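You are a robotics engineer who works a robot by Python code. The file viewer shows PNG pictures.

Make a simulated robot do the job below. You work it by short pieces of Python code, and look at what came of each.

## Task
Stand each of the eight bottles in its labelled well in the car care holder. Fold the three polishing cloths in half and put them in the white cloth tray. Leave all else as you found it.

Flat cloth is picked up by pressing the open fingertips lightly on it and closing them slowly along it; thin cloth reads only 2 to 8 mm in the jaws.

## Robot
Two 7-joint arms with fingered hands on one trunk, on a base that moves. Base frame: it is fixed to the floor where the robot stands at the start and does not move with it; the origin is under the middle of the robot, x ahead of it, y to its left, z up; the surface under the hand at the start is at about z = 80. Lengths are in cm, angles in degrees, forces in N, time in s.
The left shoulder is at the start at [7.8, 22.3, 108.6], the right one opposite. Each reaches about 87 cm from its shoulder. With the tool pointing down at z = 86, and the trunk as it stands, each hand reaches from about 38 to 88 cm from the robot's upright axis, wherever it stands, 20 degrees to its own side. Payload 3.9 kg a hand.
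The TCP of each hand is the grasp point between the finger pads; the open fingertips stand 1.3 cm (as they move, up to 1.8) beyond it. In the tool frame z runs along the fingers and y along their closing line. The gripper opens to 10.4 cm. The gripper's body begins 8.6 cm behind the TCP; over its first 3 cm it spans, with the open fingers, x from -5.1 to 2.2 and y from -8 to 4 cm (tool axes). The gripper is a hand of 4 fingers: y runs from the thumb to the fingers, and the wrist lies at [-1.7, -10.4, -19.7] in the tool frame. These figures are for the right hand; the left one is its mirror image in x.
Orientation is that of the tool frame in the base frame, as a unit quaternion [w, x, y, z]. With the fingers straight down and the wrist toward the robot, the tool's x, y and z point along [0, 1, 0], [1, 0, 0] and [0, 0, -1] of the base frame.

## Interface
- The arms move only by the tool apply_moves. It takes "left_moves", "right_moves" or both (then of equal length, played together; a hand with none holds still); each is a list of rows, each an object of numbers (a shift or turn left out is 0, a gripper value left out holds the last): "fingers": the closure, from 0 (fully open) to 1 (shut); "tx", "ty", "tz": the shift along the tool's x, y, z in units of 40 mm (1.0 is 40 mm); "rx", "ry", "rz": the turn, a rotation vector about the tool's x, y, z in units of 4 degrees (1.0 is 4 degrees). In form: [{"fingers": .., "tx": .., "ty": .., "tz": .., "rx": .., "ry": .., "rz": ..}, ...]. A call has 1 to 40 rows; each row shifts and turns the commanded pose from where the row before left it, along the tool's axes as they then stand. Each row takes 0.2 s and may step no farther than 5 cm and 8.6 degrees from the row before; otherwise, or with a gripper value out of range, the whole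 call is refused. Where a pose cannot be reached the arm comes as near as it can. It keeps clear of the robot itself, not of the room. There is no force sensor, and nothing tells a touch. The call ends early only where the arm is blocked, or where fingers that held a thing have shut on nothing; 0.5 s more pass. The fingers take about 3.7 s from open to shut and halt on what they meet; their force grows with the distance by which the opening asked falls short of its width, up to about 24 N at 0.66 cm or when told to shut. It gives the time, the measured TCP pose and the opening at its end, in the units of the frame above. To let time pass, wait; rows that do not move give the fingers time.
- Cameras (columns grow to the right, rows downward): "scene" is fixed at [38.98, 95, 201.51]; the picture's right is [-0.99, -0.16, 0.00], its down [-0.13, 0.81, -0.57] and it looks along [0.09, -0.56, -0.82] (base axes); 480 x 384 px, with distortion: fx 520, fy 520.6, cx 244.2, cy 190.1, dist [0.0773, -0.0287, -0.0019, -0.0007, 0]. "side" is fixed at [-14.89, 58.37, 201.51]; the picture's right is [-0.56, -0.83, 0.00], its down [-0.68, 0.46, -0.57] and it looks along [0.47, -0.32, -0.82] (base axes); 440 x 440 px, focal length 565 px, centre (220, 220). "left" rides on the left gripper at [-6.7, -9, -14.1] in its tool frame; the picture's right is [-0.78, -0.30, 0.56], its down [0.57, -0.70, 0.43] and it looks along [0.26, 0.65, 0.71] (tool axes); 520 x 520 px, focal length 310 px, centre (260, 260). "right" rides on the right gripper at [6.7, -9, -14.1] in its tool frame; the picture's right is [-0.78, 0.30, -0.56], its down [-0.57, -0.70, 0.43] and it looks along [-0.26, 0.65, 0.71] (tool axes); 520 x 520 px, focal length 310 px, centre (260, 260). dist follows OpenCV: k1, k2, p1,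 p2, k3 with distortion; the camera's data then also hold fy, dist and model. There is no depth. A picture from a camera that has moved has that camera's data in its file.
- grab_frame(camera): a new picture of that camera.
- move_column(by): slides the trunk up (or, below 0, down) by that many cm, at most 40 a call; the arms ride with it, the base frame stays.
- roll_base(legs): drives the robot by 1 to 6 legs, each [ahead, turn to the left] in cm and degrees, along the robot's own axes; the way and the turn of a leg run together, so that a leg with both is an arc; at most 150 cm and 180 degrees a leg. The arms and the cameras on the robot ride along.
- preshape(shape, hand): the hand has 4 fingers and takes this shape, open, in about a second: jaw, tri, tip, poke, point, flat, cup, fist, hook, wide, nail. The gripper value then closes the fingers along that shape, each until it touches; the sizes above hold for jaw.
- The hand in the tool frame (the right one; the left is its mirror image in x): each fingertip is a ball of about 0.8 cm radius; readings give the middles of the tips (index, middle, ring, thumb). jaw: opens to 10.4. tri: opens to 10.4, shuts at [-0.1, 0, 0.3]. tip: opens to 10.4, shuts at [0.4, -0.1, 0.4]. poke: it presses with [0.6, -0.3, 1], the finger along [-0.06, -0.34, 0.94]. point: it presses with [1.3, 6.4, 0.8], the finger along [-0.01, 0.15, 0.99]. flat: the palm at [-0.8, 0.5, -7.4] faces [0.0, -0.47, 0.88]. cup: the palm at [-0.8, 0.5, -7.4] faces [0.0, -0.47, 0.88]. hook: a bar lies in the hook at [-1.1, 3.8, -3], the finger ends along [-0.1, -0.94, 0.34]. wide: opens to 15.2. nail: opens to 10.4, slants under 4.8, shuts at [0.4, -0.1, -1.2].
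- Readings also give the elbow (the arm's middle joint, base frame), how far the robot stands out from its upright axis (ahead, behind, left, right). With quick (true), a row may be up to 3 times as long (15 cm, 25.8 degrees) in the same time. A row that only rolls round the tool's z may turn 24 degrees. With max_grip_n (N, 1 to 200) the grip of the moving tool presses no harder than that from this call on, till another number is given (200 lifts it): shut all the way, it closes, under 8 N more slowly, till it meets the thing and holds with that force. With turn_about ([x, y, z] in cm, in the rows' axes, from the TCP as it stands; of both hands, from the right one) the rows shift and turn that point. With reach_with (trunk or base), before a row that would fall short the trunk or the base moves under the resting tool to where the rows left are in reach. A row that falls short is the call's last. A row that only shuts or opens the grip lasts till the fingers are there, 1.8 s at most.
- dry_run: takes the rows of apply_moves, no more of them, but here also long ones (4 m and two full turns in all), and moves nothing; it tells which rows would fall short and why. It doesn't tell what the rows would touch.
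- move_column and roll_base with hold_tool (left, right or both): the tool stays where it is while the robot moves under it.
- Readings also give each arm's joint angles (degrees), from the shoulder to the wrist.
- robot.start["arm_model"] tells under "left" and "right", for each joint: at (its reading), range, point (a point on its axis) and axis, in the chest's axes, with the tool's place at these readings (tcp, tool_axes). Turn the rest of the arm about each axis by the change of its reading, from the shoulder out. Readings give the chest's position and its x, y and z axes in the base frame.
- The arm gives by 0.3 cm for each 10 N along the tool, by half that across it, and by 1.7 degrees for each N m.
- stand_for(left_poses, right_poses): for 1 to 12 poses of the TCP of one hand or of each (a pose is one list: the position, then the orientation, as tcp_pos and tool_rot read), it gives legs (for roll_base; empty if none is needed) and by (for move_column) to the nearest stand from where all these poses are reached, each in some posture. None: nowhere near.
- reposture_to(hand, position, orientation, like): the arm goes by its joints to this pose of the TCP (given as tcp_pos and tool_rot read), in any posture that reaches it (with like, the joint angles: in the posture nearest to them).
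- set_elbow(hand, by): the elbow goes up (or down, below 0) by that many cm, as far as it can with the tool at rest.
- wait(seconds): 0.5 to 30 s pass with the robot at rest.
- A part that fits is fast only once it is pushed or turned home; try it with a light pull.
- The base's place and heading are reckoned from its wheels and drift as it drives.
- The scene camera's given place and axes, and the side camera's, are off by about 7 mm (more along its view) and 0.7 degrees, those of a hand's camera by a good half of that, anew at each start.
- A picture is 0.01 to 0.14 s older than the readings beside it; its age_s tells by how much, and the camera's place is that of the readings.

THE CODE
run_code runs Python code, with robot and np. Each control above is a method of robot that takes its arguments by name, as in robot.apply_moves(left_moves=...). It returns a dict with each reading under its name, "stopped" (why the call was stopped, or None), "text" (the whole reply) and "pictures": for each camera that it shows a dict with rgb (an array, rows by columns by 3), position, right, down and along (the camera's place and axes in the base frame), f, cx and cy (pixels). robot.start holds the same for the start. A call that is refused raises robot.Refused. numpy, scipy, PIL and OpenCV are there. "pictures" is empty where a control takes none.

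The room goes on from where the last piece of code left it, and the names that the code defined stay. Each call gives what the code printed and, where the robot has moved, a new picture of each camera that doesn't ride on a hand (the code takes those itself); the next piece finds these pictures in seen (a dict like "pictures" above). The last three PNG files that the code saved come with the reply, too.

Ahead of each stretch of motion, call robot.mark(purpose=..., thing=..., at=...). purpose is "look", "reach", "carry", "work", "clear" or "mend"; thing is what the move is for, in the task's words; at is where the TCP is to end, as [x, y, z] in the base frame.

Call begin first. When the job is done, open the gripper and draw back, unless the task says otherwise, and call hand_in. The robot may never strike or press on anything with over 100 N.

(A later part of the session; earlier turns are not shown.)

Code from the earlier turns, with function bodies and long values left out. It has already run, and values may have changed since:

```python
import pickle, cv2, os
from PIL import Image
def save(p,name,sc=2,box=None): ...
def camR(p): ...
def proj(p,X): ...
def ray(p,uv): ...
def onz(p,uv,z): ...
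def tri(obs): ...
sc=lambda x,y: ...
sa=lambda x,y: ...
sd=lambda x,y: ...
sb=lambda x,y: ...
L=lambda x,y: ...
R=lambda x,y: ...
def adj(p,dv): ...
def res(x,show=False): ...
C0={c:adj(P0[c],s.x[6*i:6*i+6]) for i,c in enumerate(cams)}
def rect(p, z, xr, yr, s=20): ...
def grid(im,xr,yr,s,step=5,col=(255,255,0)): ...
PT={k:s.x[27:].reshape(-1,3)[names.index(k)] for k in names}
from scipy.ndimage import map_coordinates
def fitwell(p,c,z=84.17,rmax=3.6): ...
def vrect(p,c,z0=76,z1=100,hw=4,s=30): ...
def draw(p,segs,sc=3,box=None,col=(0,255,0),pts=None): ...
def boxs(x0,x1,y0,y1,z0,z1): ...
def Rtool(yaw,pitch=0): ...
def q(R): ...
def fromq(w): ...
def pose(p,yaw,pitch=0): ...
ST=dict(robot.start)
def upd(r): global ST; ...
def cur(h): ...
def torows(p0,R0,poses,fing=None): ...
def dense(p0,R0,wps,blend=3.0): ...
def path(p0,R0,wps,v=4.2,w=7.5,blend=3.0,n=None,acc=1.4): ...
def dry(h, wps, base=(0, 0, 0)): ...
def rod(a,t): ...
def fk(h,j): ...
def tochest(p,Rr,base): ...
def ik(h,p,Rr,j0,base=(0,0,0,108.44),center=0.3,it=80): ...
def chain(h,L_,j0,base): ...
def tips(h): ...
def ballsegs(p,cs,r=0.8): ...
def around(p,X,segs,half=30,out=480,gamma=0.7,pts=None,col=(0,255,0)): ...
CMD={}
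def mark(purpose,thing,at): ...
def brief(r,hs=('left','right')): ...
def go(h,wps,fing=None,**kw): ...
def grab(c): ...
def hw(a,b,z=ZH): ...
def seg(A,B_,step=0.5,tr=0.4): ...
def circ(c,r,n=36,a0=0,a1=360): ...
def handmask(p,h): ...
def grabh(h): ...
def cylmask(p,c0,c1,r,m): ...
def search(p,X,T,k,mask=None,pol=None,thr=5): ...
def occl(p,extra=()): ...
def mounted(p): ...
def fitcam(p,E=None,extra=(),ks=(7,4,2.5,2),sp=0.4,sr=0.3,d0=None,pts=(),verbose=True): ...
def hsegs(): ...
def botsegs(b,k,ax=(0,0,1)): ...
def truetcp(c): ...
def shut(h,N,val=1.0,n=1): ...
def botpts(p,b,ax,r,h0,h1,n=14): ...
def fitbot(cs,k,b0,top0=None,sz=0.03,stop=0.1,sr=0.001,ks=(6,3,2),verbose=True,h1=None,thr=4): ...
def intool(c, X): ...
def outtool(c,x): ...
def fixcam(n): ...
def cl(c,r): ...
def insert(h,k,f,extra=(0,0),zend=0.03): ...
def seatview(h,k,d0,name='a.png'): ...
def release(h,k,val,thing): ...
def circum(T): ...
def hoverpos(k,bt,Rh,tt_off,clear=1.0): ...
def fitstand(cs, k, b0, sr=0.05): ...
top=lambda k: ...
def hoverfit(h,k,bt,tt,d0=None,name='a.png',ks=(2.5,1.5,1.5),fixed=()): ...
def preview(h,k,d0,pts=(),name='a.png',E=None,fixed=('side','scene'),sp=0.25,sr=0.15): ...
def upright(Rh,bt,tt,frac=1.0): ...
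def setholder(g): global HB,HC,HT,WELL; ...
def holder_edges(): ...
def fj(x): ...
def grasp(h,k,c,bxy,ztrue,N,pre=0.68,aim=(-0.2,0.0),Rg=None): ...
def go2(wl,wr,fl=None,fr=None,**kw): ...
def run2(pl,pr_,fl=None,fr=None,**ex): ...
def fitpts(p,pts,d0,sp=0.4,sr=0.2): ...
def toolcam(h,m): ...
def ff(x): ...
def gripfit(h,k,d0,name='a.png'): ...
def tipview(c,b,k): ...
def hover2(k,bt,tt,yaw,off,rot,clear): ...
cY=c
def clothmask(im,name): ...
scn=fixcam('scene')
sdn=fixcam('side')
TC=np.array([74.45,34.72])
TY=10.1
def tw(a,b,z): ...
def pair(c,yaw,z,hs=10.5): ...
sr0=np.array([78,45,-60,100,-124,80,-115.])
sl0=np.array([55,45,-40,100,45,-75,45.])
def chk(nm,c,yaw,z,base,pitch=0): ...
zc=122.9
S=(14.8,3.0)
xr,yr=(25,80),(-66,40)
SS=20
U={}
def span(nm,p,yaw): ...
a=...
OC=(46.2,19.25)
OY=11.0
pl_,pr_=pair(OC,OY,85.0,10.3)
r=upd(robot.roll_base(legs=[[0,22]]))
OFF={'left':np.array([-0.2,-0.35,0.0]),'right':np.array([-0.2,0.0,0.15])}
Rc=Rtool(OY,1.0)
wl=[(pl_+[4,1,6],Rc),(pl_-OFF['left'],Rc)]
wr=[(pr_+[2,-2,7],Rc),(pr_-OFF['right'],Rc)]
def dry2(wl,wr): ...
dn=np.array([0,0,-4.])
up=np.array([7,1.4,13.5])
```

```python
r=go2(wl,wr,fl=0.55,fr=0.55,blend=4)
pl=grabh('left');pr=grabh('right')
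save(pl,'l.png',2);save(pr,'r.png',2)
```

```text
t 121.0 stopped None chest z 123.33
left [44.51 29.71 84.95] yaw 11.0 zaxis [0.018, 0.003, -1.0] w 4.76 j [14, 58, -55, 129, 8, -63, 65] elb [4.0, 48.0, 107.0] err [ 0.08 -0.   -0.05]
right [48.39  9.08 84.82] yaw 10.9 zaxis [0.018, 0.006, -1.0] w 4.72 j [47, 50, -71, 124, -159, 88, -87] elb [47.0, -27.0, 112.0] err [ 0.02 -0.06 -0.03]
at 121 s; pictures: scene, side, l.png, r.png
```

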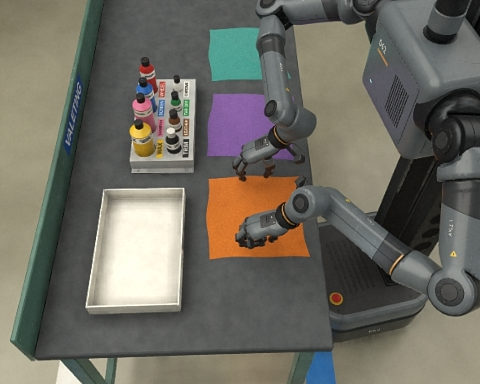

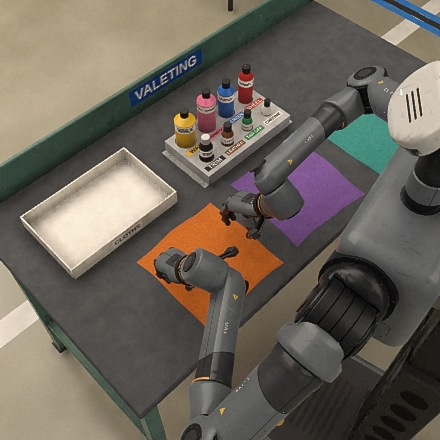

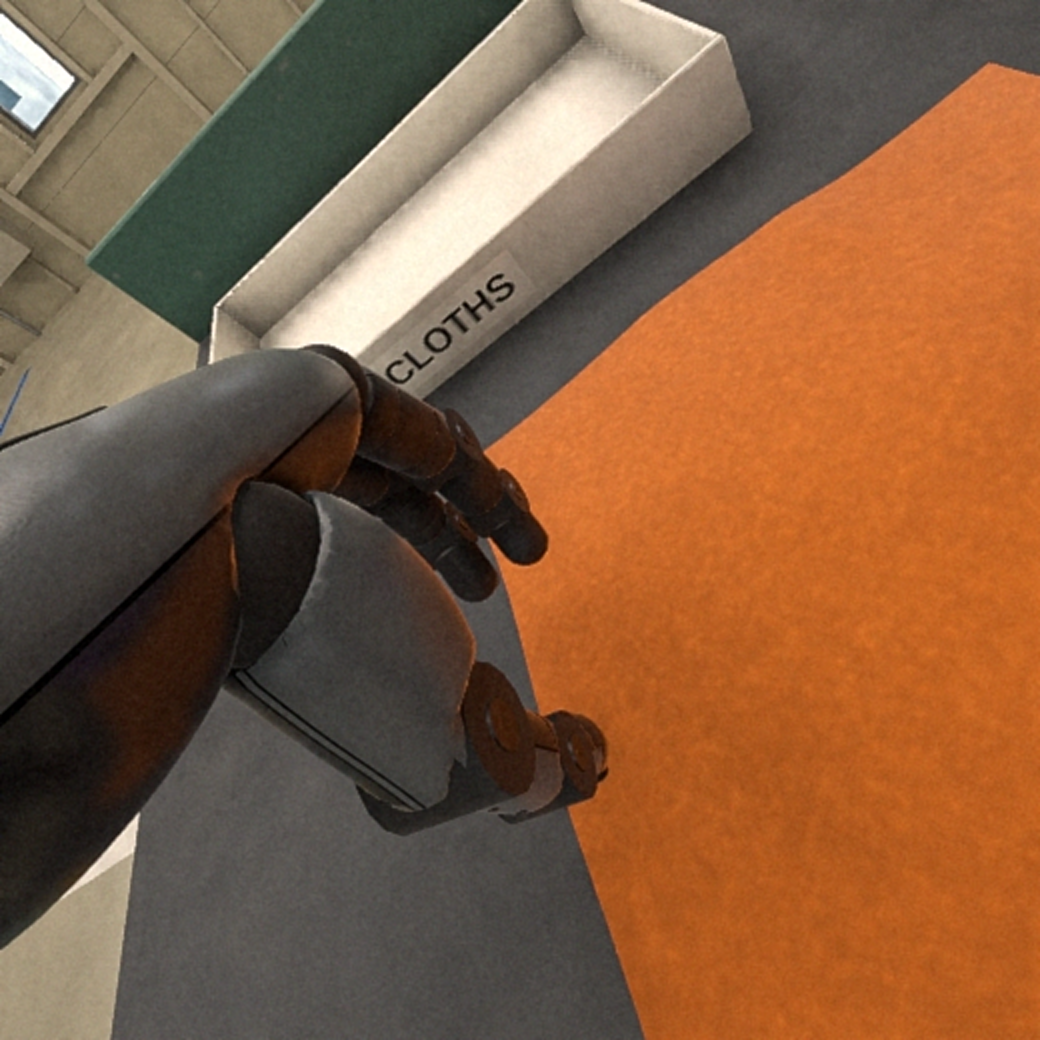

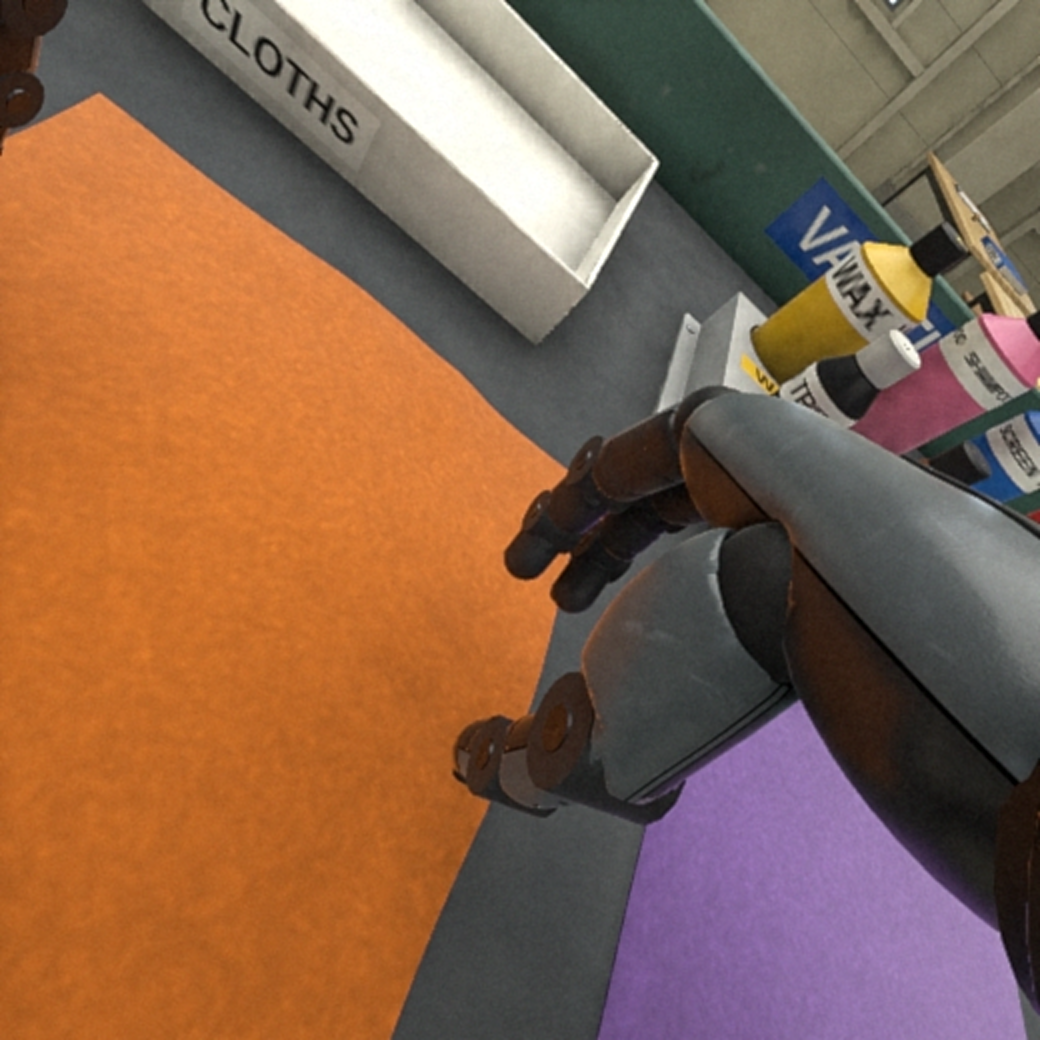

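```python
from scipy.ndimage import gaussian_filter1d
def outline(nm):
    cs,_=cv2.findContours(U[nm],cv2.RETR_EXTERNAL,cv2.CHAIN_APPROX_NONE);cn=max(cs,key=len)[:,0].astype(float)
    P=np.stack([80-(cn[:,1]+.5)/SS,40-(cn[:,0]+.5)/SS,np.full(len(cn),80.2)],1);P=gaussian_filter1d(P,8,axis=0,mode='wrap')
    return P[::12]
def rep(h,c):
    t=truetcp(c);print(h,'true tcp',t,'true-told',t-c['tcp'][0],'tips',np.array([outtool(c,x) for x in c['tipsT'][[0,1,3]]]).round(2).tolist());return t-c['tcp'][0]
cl_=fitpts(mounted(pl),[(PT['tNR'],np.array([723,35])/2),(PT['tFL'],np.array([215,303])/2),(PT['oFR'],np.array([990,62])/2)],np.array([-.2,-.4,0,-.6,.15,0]),sp=np.array([.6,.6,.15]),sr=0.3)
cr_=fitpts(mounted(pr),[(PT['tFR'],np.array([659,162])/2),(PT['tNR'],np.array([586,288])/2),(PT['oFL'],np.array([99,93])/2),(PT['hFL'],np.array([740,292])/2)],np.array([-.2,.15,.2,0,.1,.2]),sp=np.array([.6,.6,.15]),sr=0.3)
rep('left',cl_);rep('right',cr_);print(pl_,pr_)
def vis(c,P): return P[((P-c['position'])@c['along'])>3]
O=outline('orange')
Image.fromarray(np.hstack([draw(c,[],1.6,pts=proj(c,vis(c,O))) for c in(cl_,cr_)])).save('a.png')
o=[]
for n in('scene','side'):
    cc=fixcam(n);o.append(np.hstack([around(cc,truetcp(c),ballsegs(cc,[outtool(c,x) for x in c['tipsT'][[0,1,3]]]),30,520) for c in(cl_,cr_)]))
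Image.fromarray(np.vstack(o)).save('b.png')
```

```text
cam [-0.2  -0.27  0.18 -0.71 -0.22  0.48] res [ 0.3 -0.3 -0.5  0.7 -0.2 -0.2]
cam [-0.42  0.28  0.2  -0.05 -0.03  0.65] res [-0.1 -0.6  0.5  0.4 -0.1  0.2 -0.4 -0.4]
left true tcp [44.29 29.34 85.06] true-told [-0.22 -0.37  0.11] tips [[47.67, 28.98, 84.71], [47.3, 31.03, 84.71], [41.11, 28.65, 84.65]]
right true tcp [48.04  9.47 85.03] true-told [-0.35  0.39  0.21] tips [[50.86, 11.07, 84.65], [51.28, 9.01, 84.68], [44.91, 8.78, 84.69]]
[44.23 29.36 85.  ] [48.17  9.14 85.  ]
at 121 s; pictures: a.png, b.png
```

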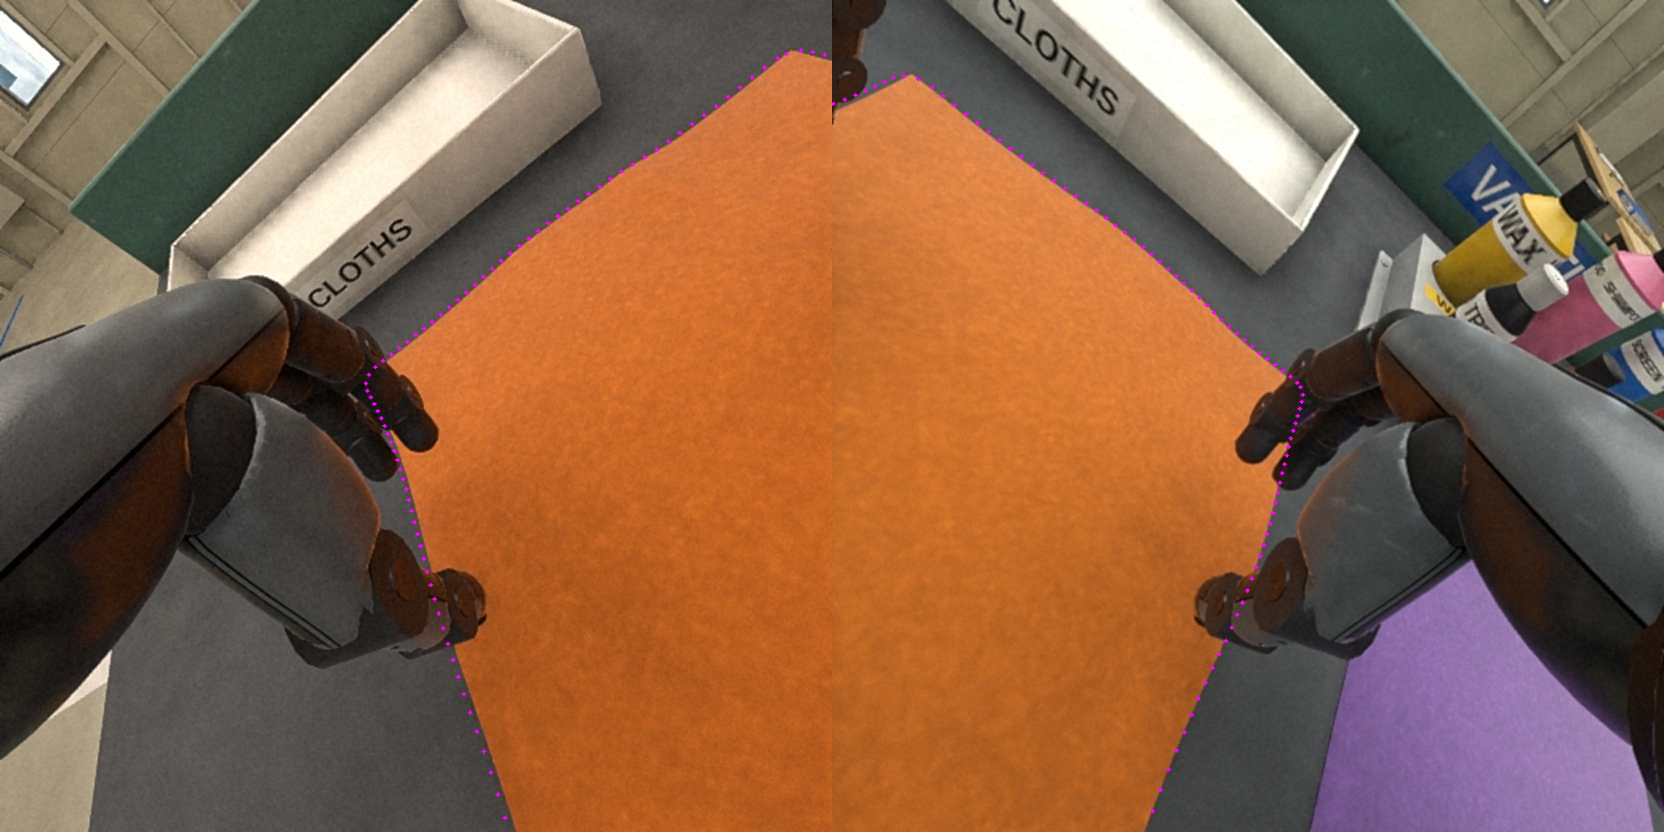

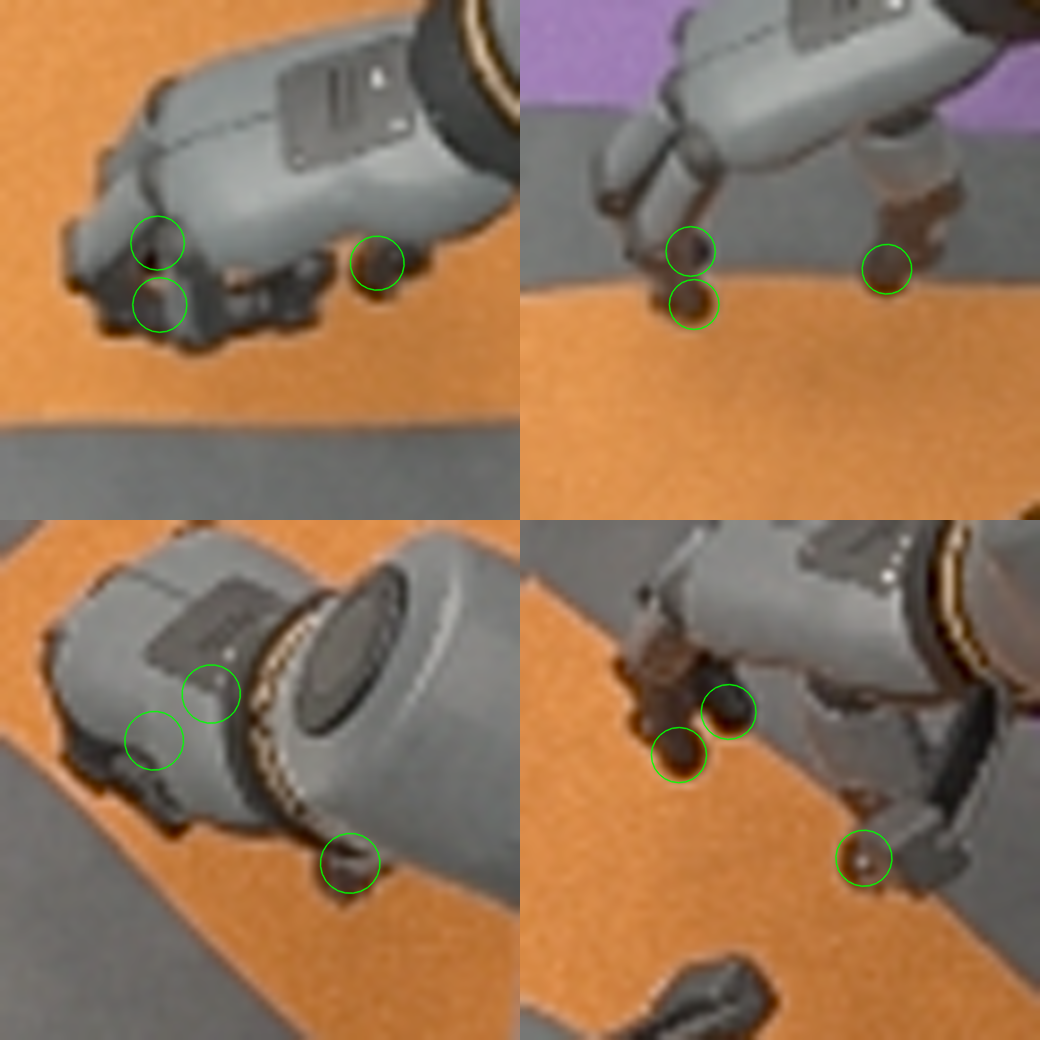

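```python
OFF={'left':truetcp(cl_)-CMD['left'][0],'right':truetcp(cr_)-CMD['right'][0]};print(OFF)
def showtips():
    for h in('left','right'): print(h,np.array(ST[h+'_fingertips'])[[0,1,3]].tolist(),'w',ST[h+'_gripper_width'])
showtips()
def press(pl_,pr_,z,Rc):
    ps={}
    for h,p in(('left',pl_),('right',pr_)):
        p0=CMD[h][0];e=np.r_[p[:2],z]-OFF[h]
        ps[h]=[(np.r_[p0[:2]+(e-p0)[:2]*min(1,t*1.5),p0[2]+(e-p0)[2]*t],Rc) for t in(0.22,0.52,0.75,0.88,0.96,1)]
    run2(ps['left'],ps['right']);showtips()
press(pl_,pr_,81.25,Rc)
def views(name='a.png',half=130):
    o=[]
    for h in('left','right'):
        p=grabh(h);o.append(around(mounted(p),p['tcp'][0],[],half,700,gamma=0.7))
    Image.fromarray(np.hstack(o)).save(name)
views()
```

```text
{'left': array([-0.14, -0.37,  0.06]), 'right': array([-0.33,  0.33,  0.18])}
left [[-1.02, 3.23, 0.43], [1.07, 3.28, 0.41], [-0.04, -3.26, 0.35]] w 4.76
right [[1.0, 3.08, 0.44], [-1.1, 3.08, 0.41], [-0.05, -3.21, 0.28]] w 4.72
t 122.6 stopped None chest z 123.36
left [44.48 29.64 81.4 ] yaw 11.0 zaxis [0.021, 0.003, -1.0] w 4.8 j [12, 56, -57, 123, 4, -59, 65] elb [4.0, 47.0, 106.0] err [ 0.1  -0.09  0.21]
right [48.5   8.83 81.37] yaw 11.0 zaxis [0.015, 0.006, -1.0] w 4.76 j [45, 49, -74, 120, -162, 84, -86] elb [47.0, -27.0, 111.0] err [0.   0.02 0.3 ]
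left [[-1.02, 3.23, 0.43], [1.07, 3.28, 0.41], [-0.04, -3.26, 0.35]] w 4.8
right [[1.0, 3.08, 0.44], [-1.1, 3.08, 0.41], [-0.05, -3.21, 0.28]] w 4.76
at 123 s; pictures: scene, side, a.png
```

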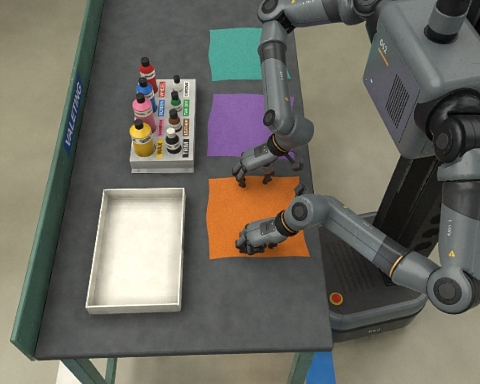

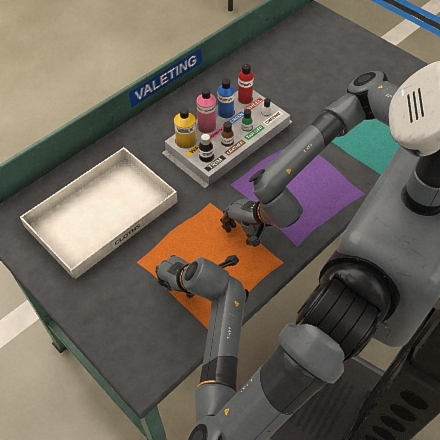

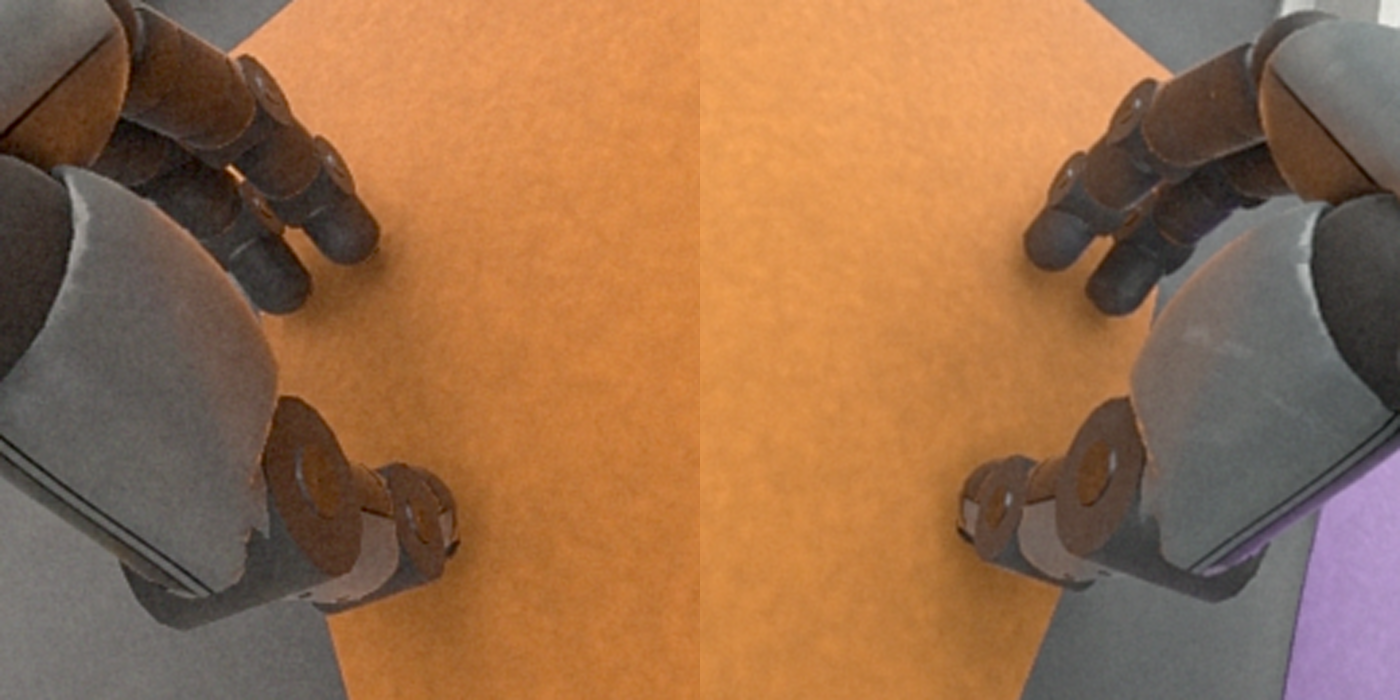

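```python
mark('work','orange polishing cloth',CMD['left'][0])
def gather(dzl=0,dzr=0,f0=0.55,n=11):
    fs=np.linspace(f0,1,n+1)[1:].tolist()+[1.0]*2;m=len(fs)
    ps={h:[(CMD[h][0]+[0,0,dz*min(1,(i+1)/3)],CMD[h][1]) for i in range(m)] for h,dz in(('left',dzl),('right',dzr))}
    run2(ps['left'],ps['right'],fs,fs,max_grip_n=200);showtips()
gather(0.04,0.11)
views(half=160)
def fixviews(X,half=60,name='b.png',out=750):
    Image.fromarray(np.hstack([around(fixcam(n),np.asarray(X,float),[],half,out,gamma=0.85) for n in('scene','side')])).save(name)
fixviews([46,19,81],75)
```

```text
t 124.4 stopped stopped in row 2 (left hand): the held thing left the tool; the commanded pose is now the measured one chest z 123.33
left [44.63 29.62 81.42] yaw 11.0 zaxis [0.018, 0.003, -1.0] w 4.21 j [12, 55, -57, 123, 4, -60, 65] elb [4.0, 46.0, 106.0] err [ 0.25 -0.11  0.19]
right [48.68  8.92 81.32] yaw 10.9 zaxis [0.021, 0.006, -1.0] w 2.03 j [45, 49, -74, 120, -163, 84, -85] elb [47.0, -27.0, 111.0] err [0.18 0.11 0.14]
t: 124.4
left_tcp_pos: [44.63, 29.62, 81.42]
left_tool_rot: [0.006, 0.636, 0.772, 0.007]
left_gripper_width: 4.21
left_shape: tri
left_fingertips: [[-0.87, 2.63, 0.43], [1.11, 2.81, 0.32], [3.08, -0.73, -5.34], [-0.02, -3.33, 0.34]]
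left_joint angles: [12.2, 55.4, -56.9, 123.1, 3.8, -59.5, 65.1]
left_elbow: [3.9, 46.5, 105.8]
right_tcp_pos: [48.68, 8.92, 81.32]
right_tool_rot: [0.006, 0.637, 0.771, 0.009]
right_gripper_width: 2.03
right_shape: tri
right_fingertips: [[0.86, 1.78, 0.29], [-1.08, 1.82, 0.3], [-3.04, -0.53, -5.77], [0.03, -1.51, 0.29]]
right_joint angles: [45.1, 48.8, -73.6, 119.9, -162.7, 84.0, -85.4]
right_elbow: [46.89, -26.9, 110.61]
left joints allow a turn about the tool's z of: [60.0, -40.0]
right joints allow a turn about the tool's z of: [320.0, -70.0]
trunk travel left (down, up): [-68.6, 25.4]
robot x, y, heading: [6.95, 0.01, 21.2]
stands out: [52.0, 24.0, 52.0, 46.0]
chest position: [6.85, -0.06, 123.33]
chest axes: [[0.9315, 0.3639, 0.0], [-0.3639, 0.9315, 0.0], [0.0, 0.0, 1.0]]
stopped in row 2 (left hand): the held thing left the tool; the commanded pose is now the measured one
left [[-0.87, 2.63, 0.43], [1.11, 2.81, 0.32], [-0.02, -3.33, 0.34]] w 4.21
right [[0.86, 1.78, 0.29], [-1.08, 1.82, 0.3], [0.03, -1.51, 0.29]] w 2.03
at 124 s; pictures: scene, side, a.png, b.png
```

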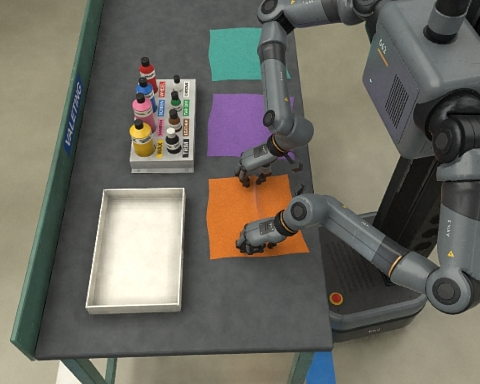

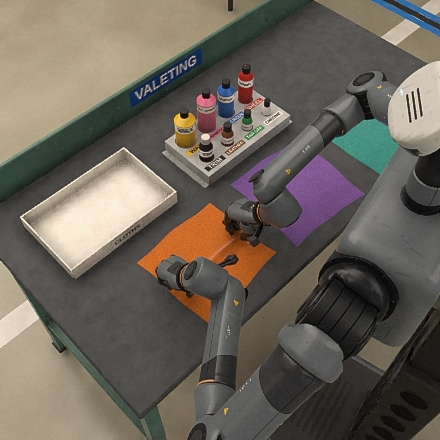

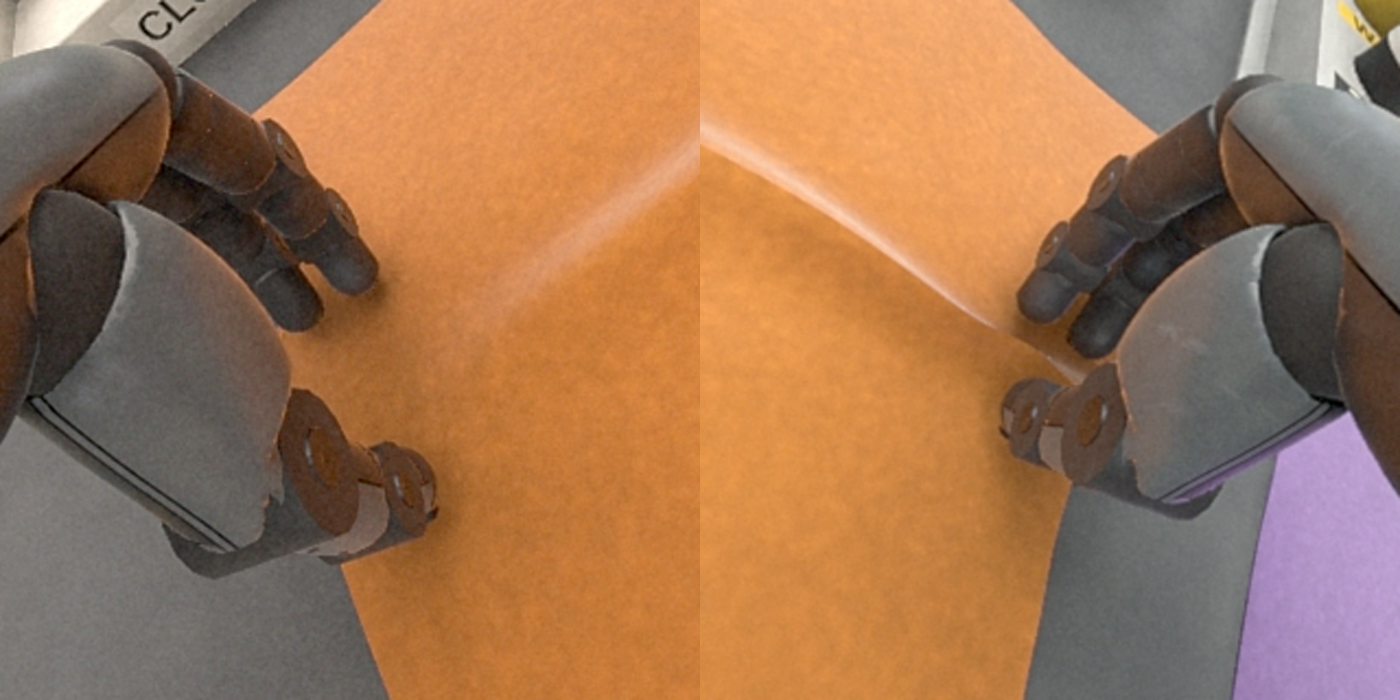

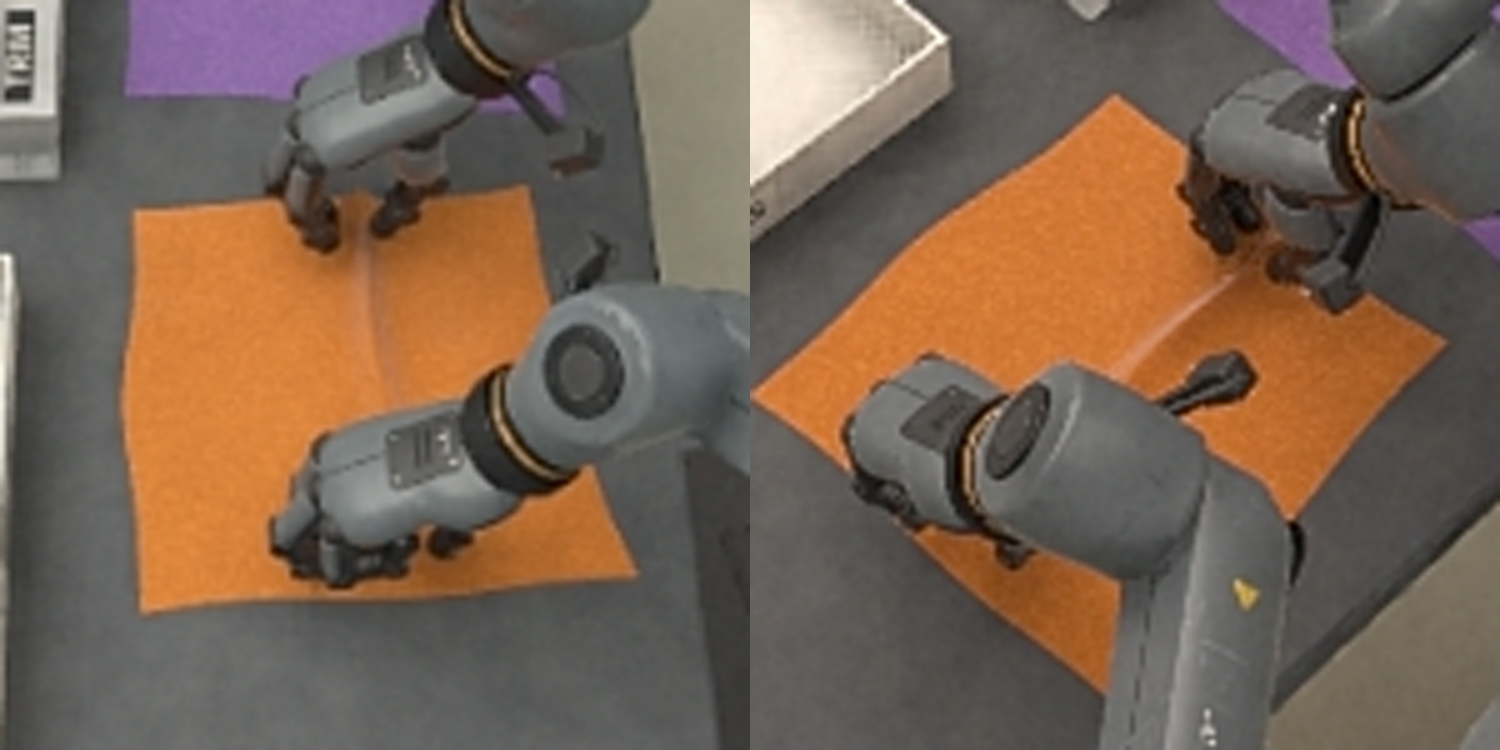

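```python
def topview(xr_,yr_,z=80.2,s_=20,name='a.png',outl=None,camsl=('scene','side')):
    o=[]
    for n in camsl:
        im=grid(rect(fixcam(n),z,xr_,yr_,s_),xr_,yr_,s_,5)
        if outl is not None:
            for P in outl: cv2.circle(im,(int((yr_[1]-P[1])*s_),int((xr_[1]-P[0])*s_)),1,(0,255,255),-1)
        o.append(im)
    Image.fromarray(np.hstack(o)).save(name)
topview((26,66),(0,40),outl=O)
r=robot.grab_frame(camera='left');upd(r);print(r['text'])
```

```text
taken
at 124 s; pictures: a.png
```

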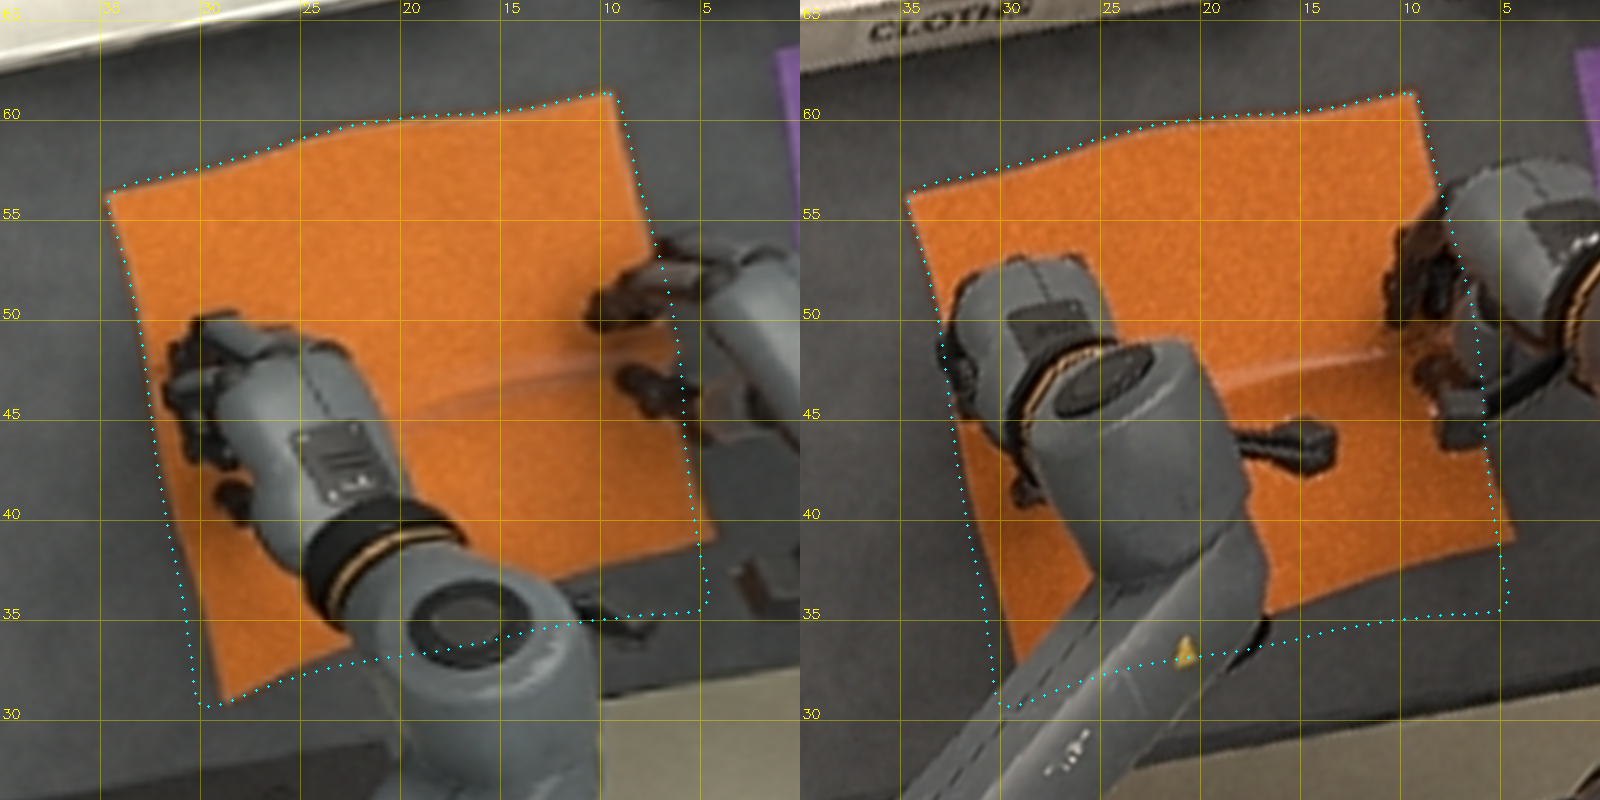

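```python
u=np.array([np.cos(np.radians(OY)),np.sin(np.radians(OY)),0])
pL,RL=cur('left');pR,RR=cur('right');CMD['left']=(pL,RL);CMD['right']=(pR,RR)
fl=[0.632,0.632,0.675,0.72,0.76,0.80,0.84,0.88,1,1,1,1]
fr=[0.80]*6+[0.84,0.88,1,1,1,1]
sl_=[0.1,0.25,0.5,0.75,0.95,1.15,1.4,1.6,1.85,2.1,2.15,2.15]
sr_=[0.2,0.55,0.95,1.4,1.85,2.25,2.5,2.7,2.95,3.2,3.25,3.25]
zl=np.linspace(-0.02,-0.12,12);zr=np.linspace(-0.04,-0.08,12)
r=run2([(pL+u*a+[0,0,z],RL) for a,z in zip(sl_,zl)],[(pR+u*a+[0,0,z],RR) for a,z in zip(sr_,zr)],fl,fr);showtips()
views('b.png',half=160);topview((26,66),(0,40),outl=O)
```

```text
t 127.4 stopped None chest z 123.35
left [46.66 29.96 81.48] yaw 11.0 zaxis [0.017, 0.002, -1.0] w 0.0 j [15, 53, -57, 120, 6, -59, 64] elb [5.0, 46.0, 105.0] err [-0.08 -0.07  0.18]
right [51.7   9.55 81.36] yaw 11.0 zaxis [0.021, 0.006, -1.0] w 0.62 j [47, 49, -72, 115, -160, 80, -88] elb [47.0, -27.0, 111.0] err [-0.17  0.01  0.12]
left [[-0.7, 0.44, 0.36], [1.06, 0.12, 0.48], [0.0, -0.58, 0.39]] w 0.0
right [[0.74, 1.07, 0.25], [-1.12, 0.74, 0.25], [0.1, -0.3, -0.05]] w 0.62
at 128 s; pictures: scene, side, b.png, a.png
```

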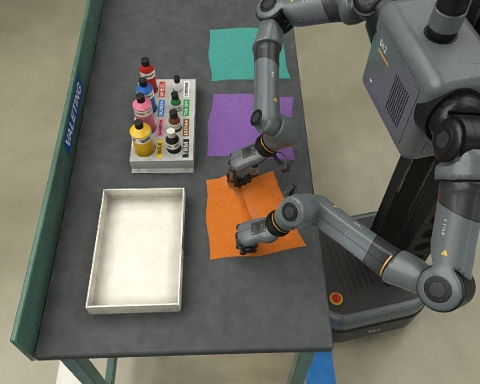

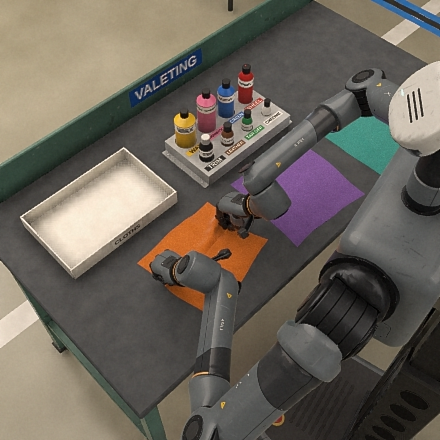

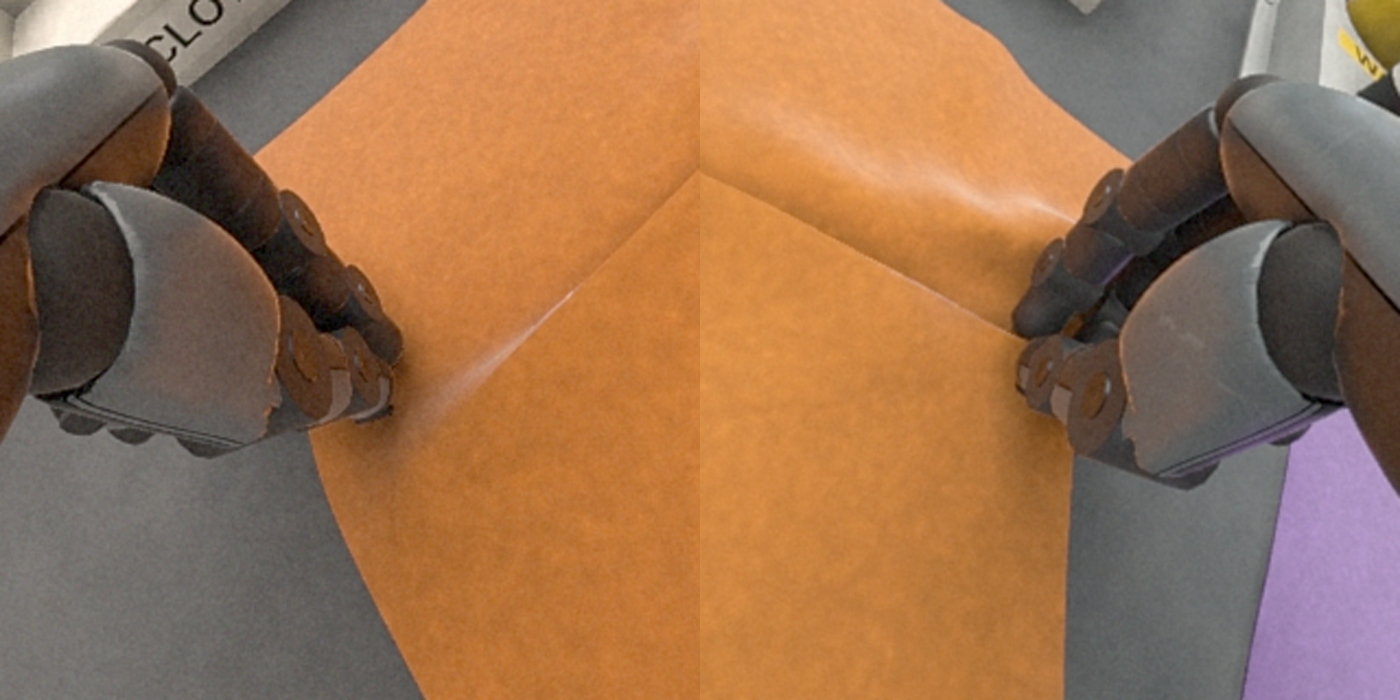

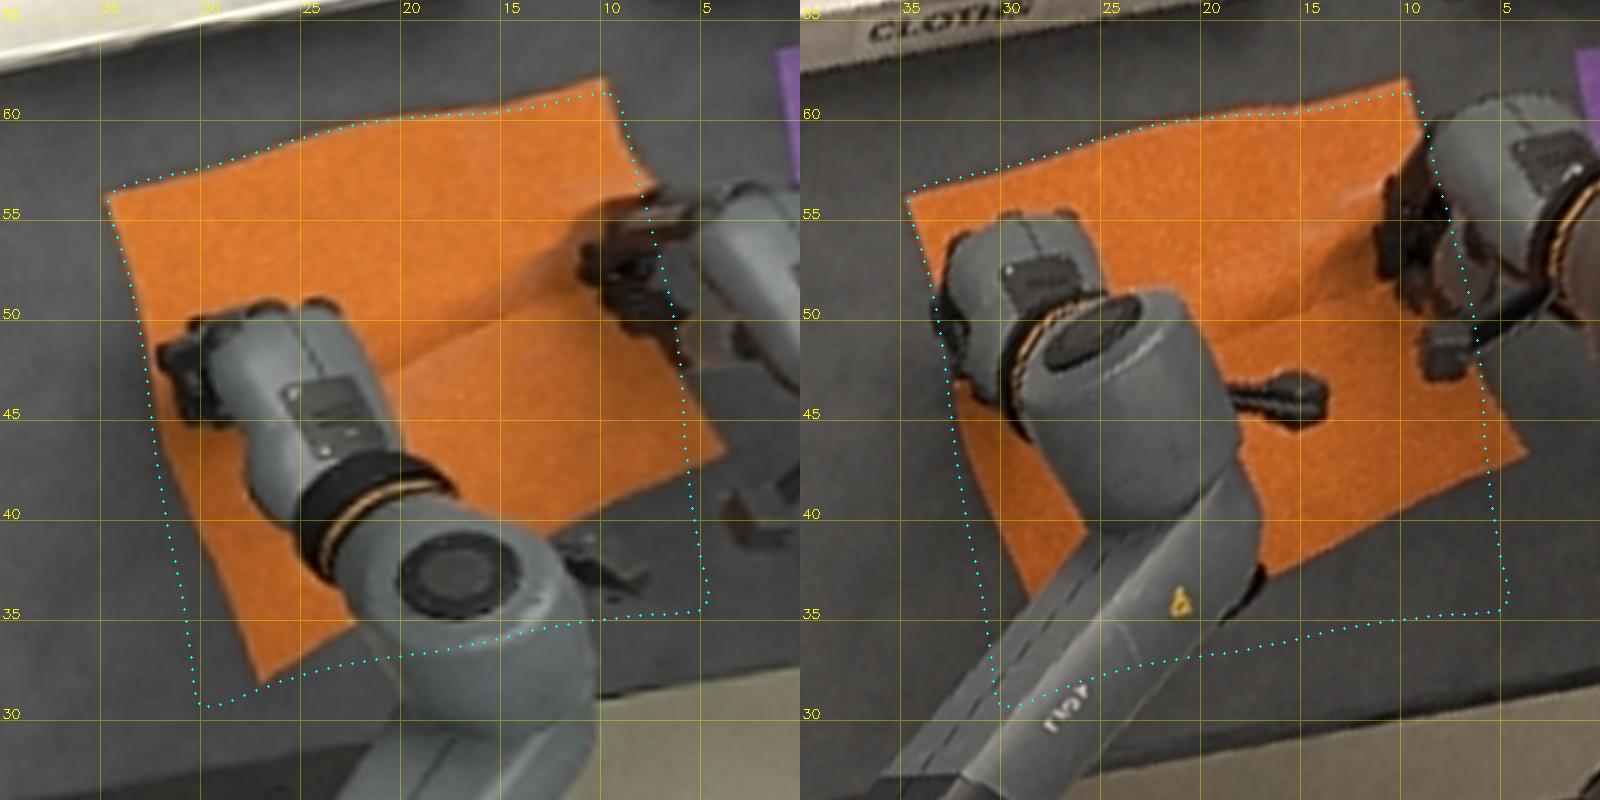

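```python
views('a.png',half=60);fixviews([51,9,81],28,'b.png');fixviews([46,29,81],28,'c.png')
```

```text
at 128 s; pictures: a.png, b.png, c.png
```

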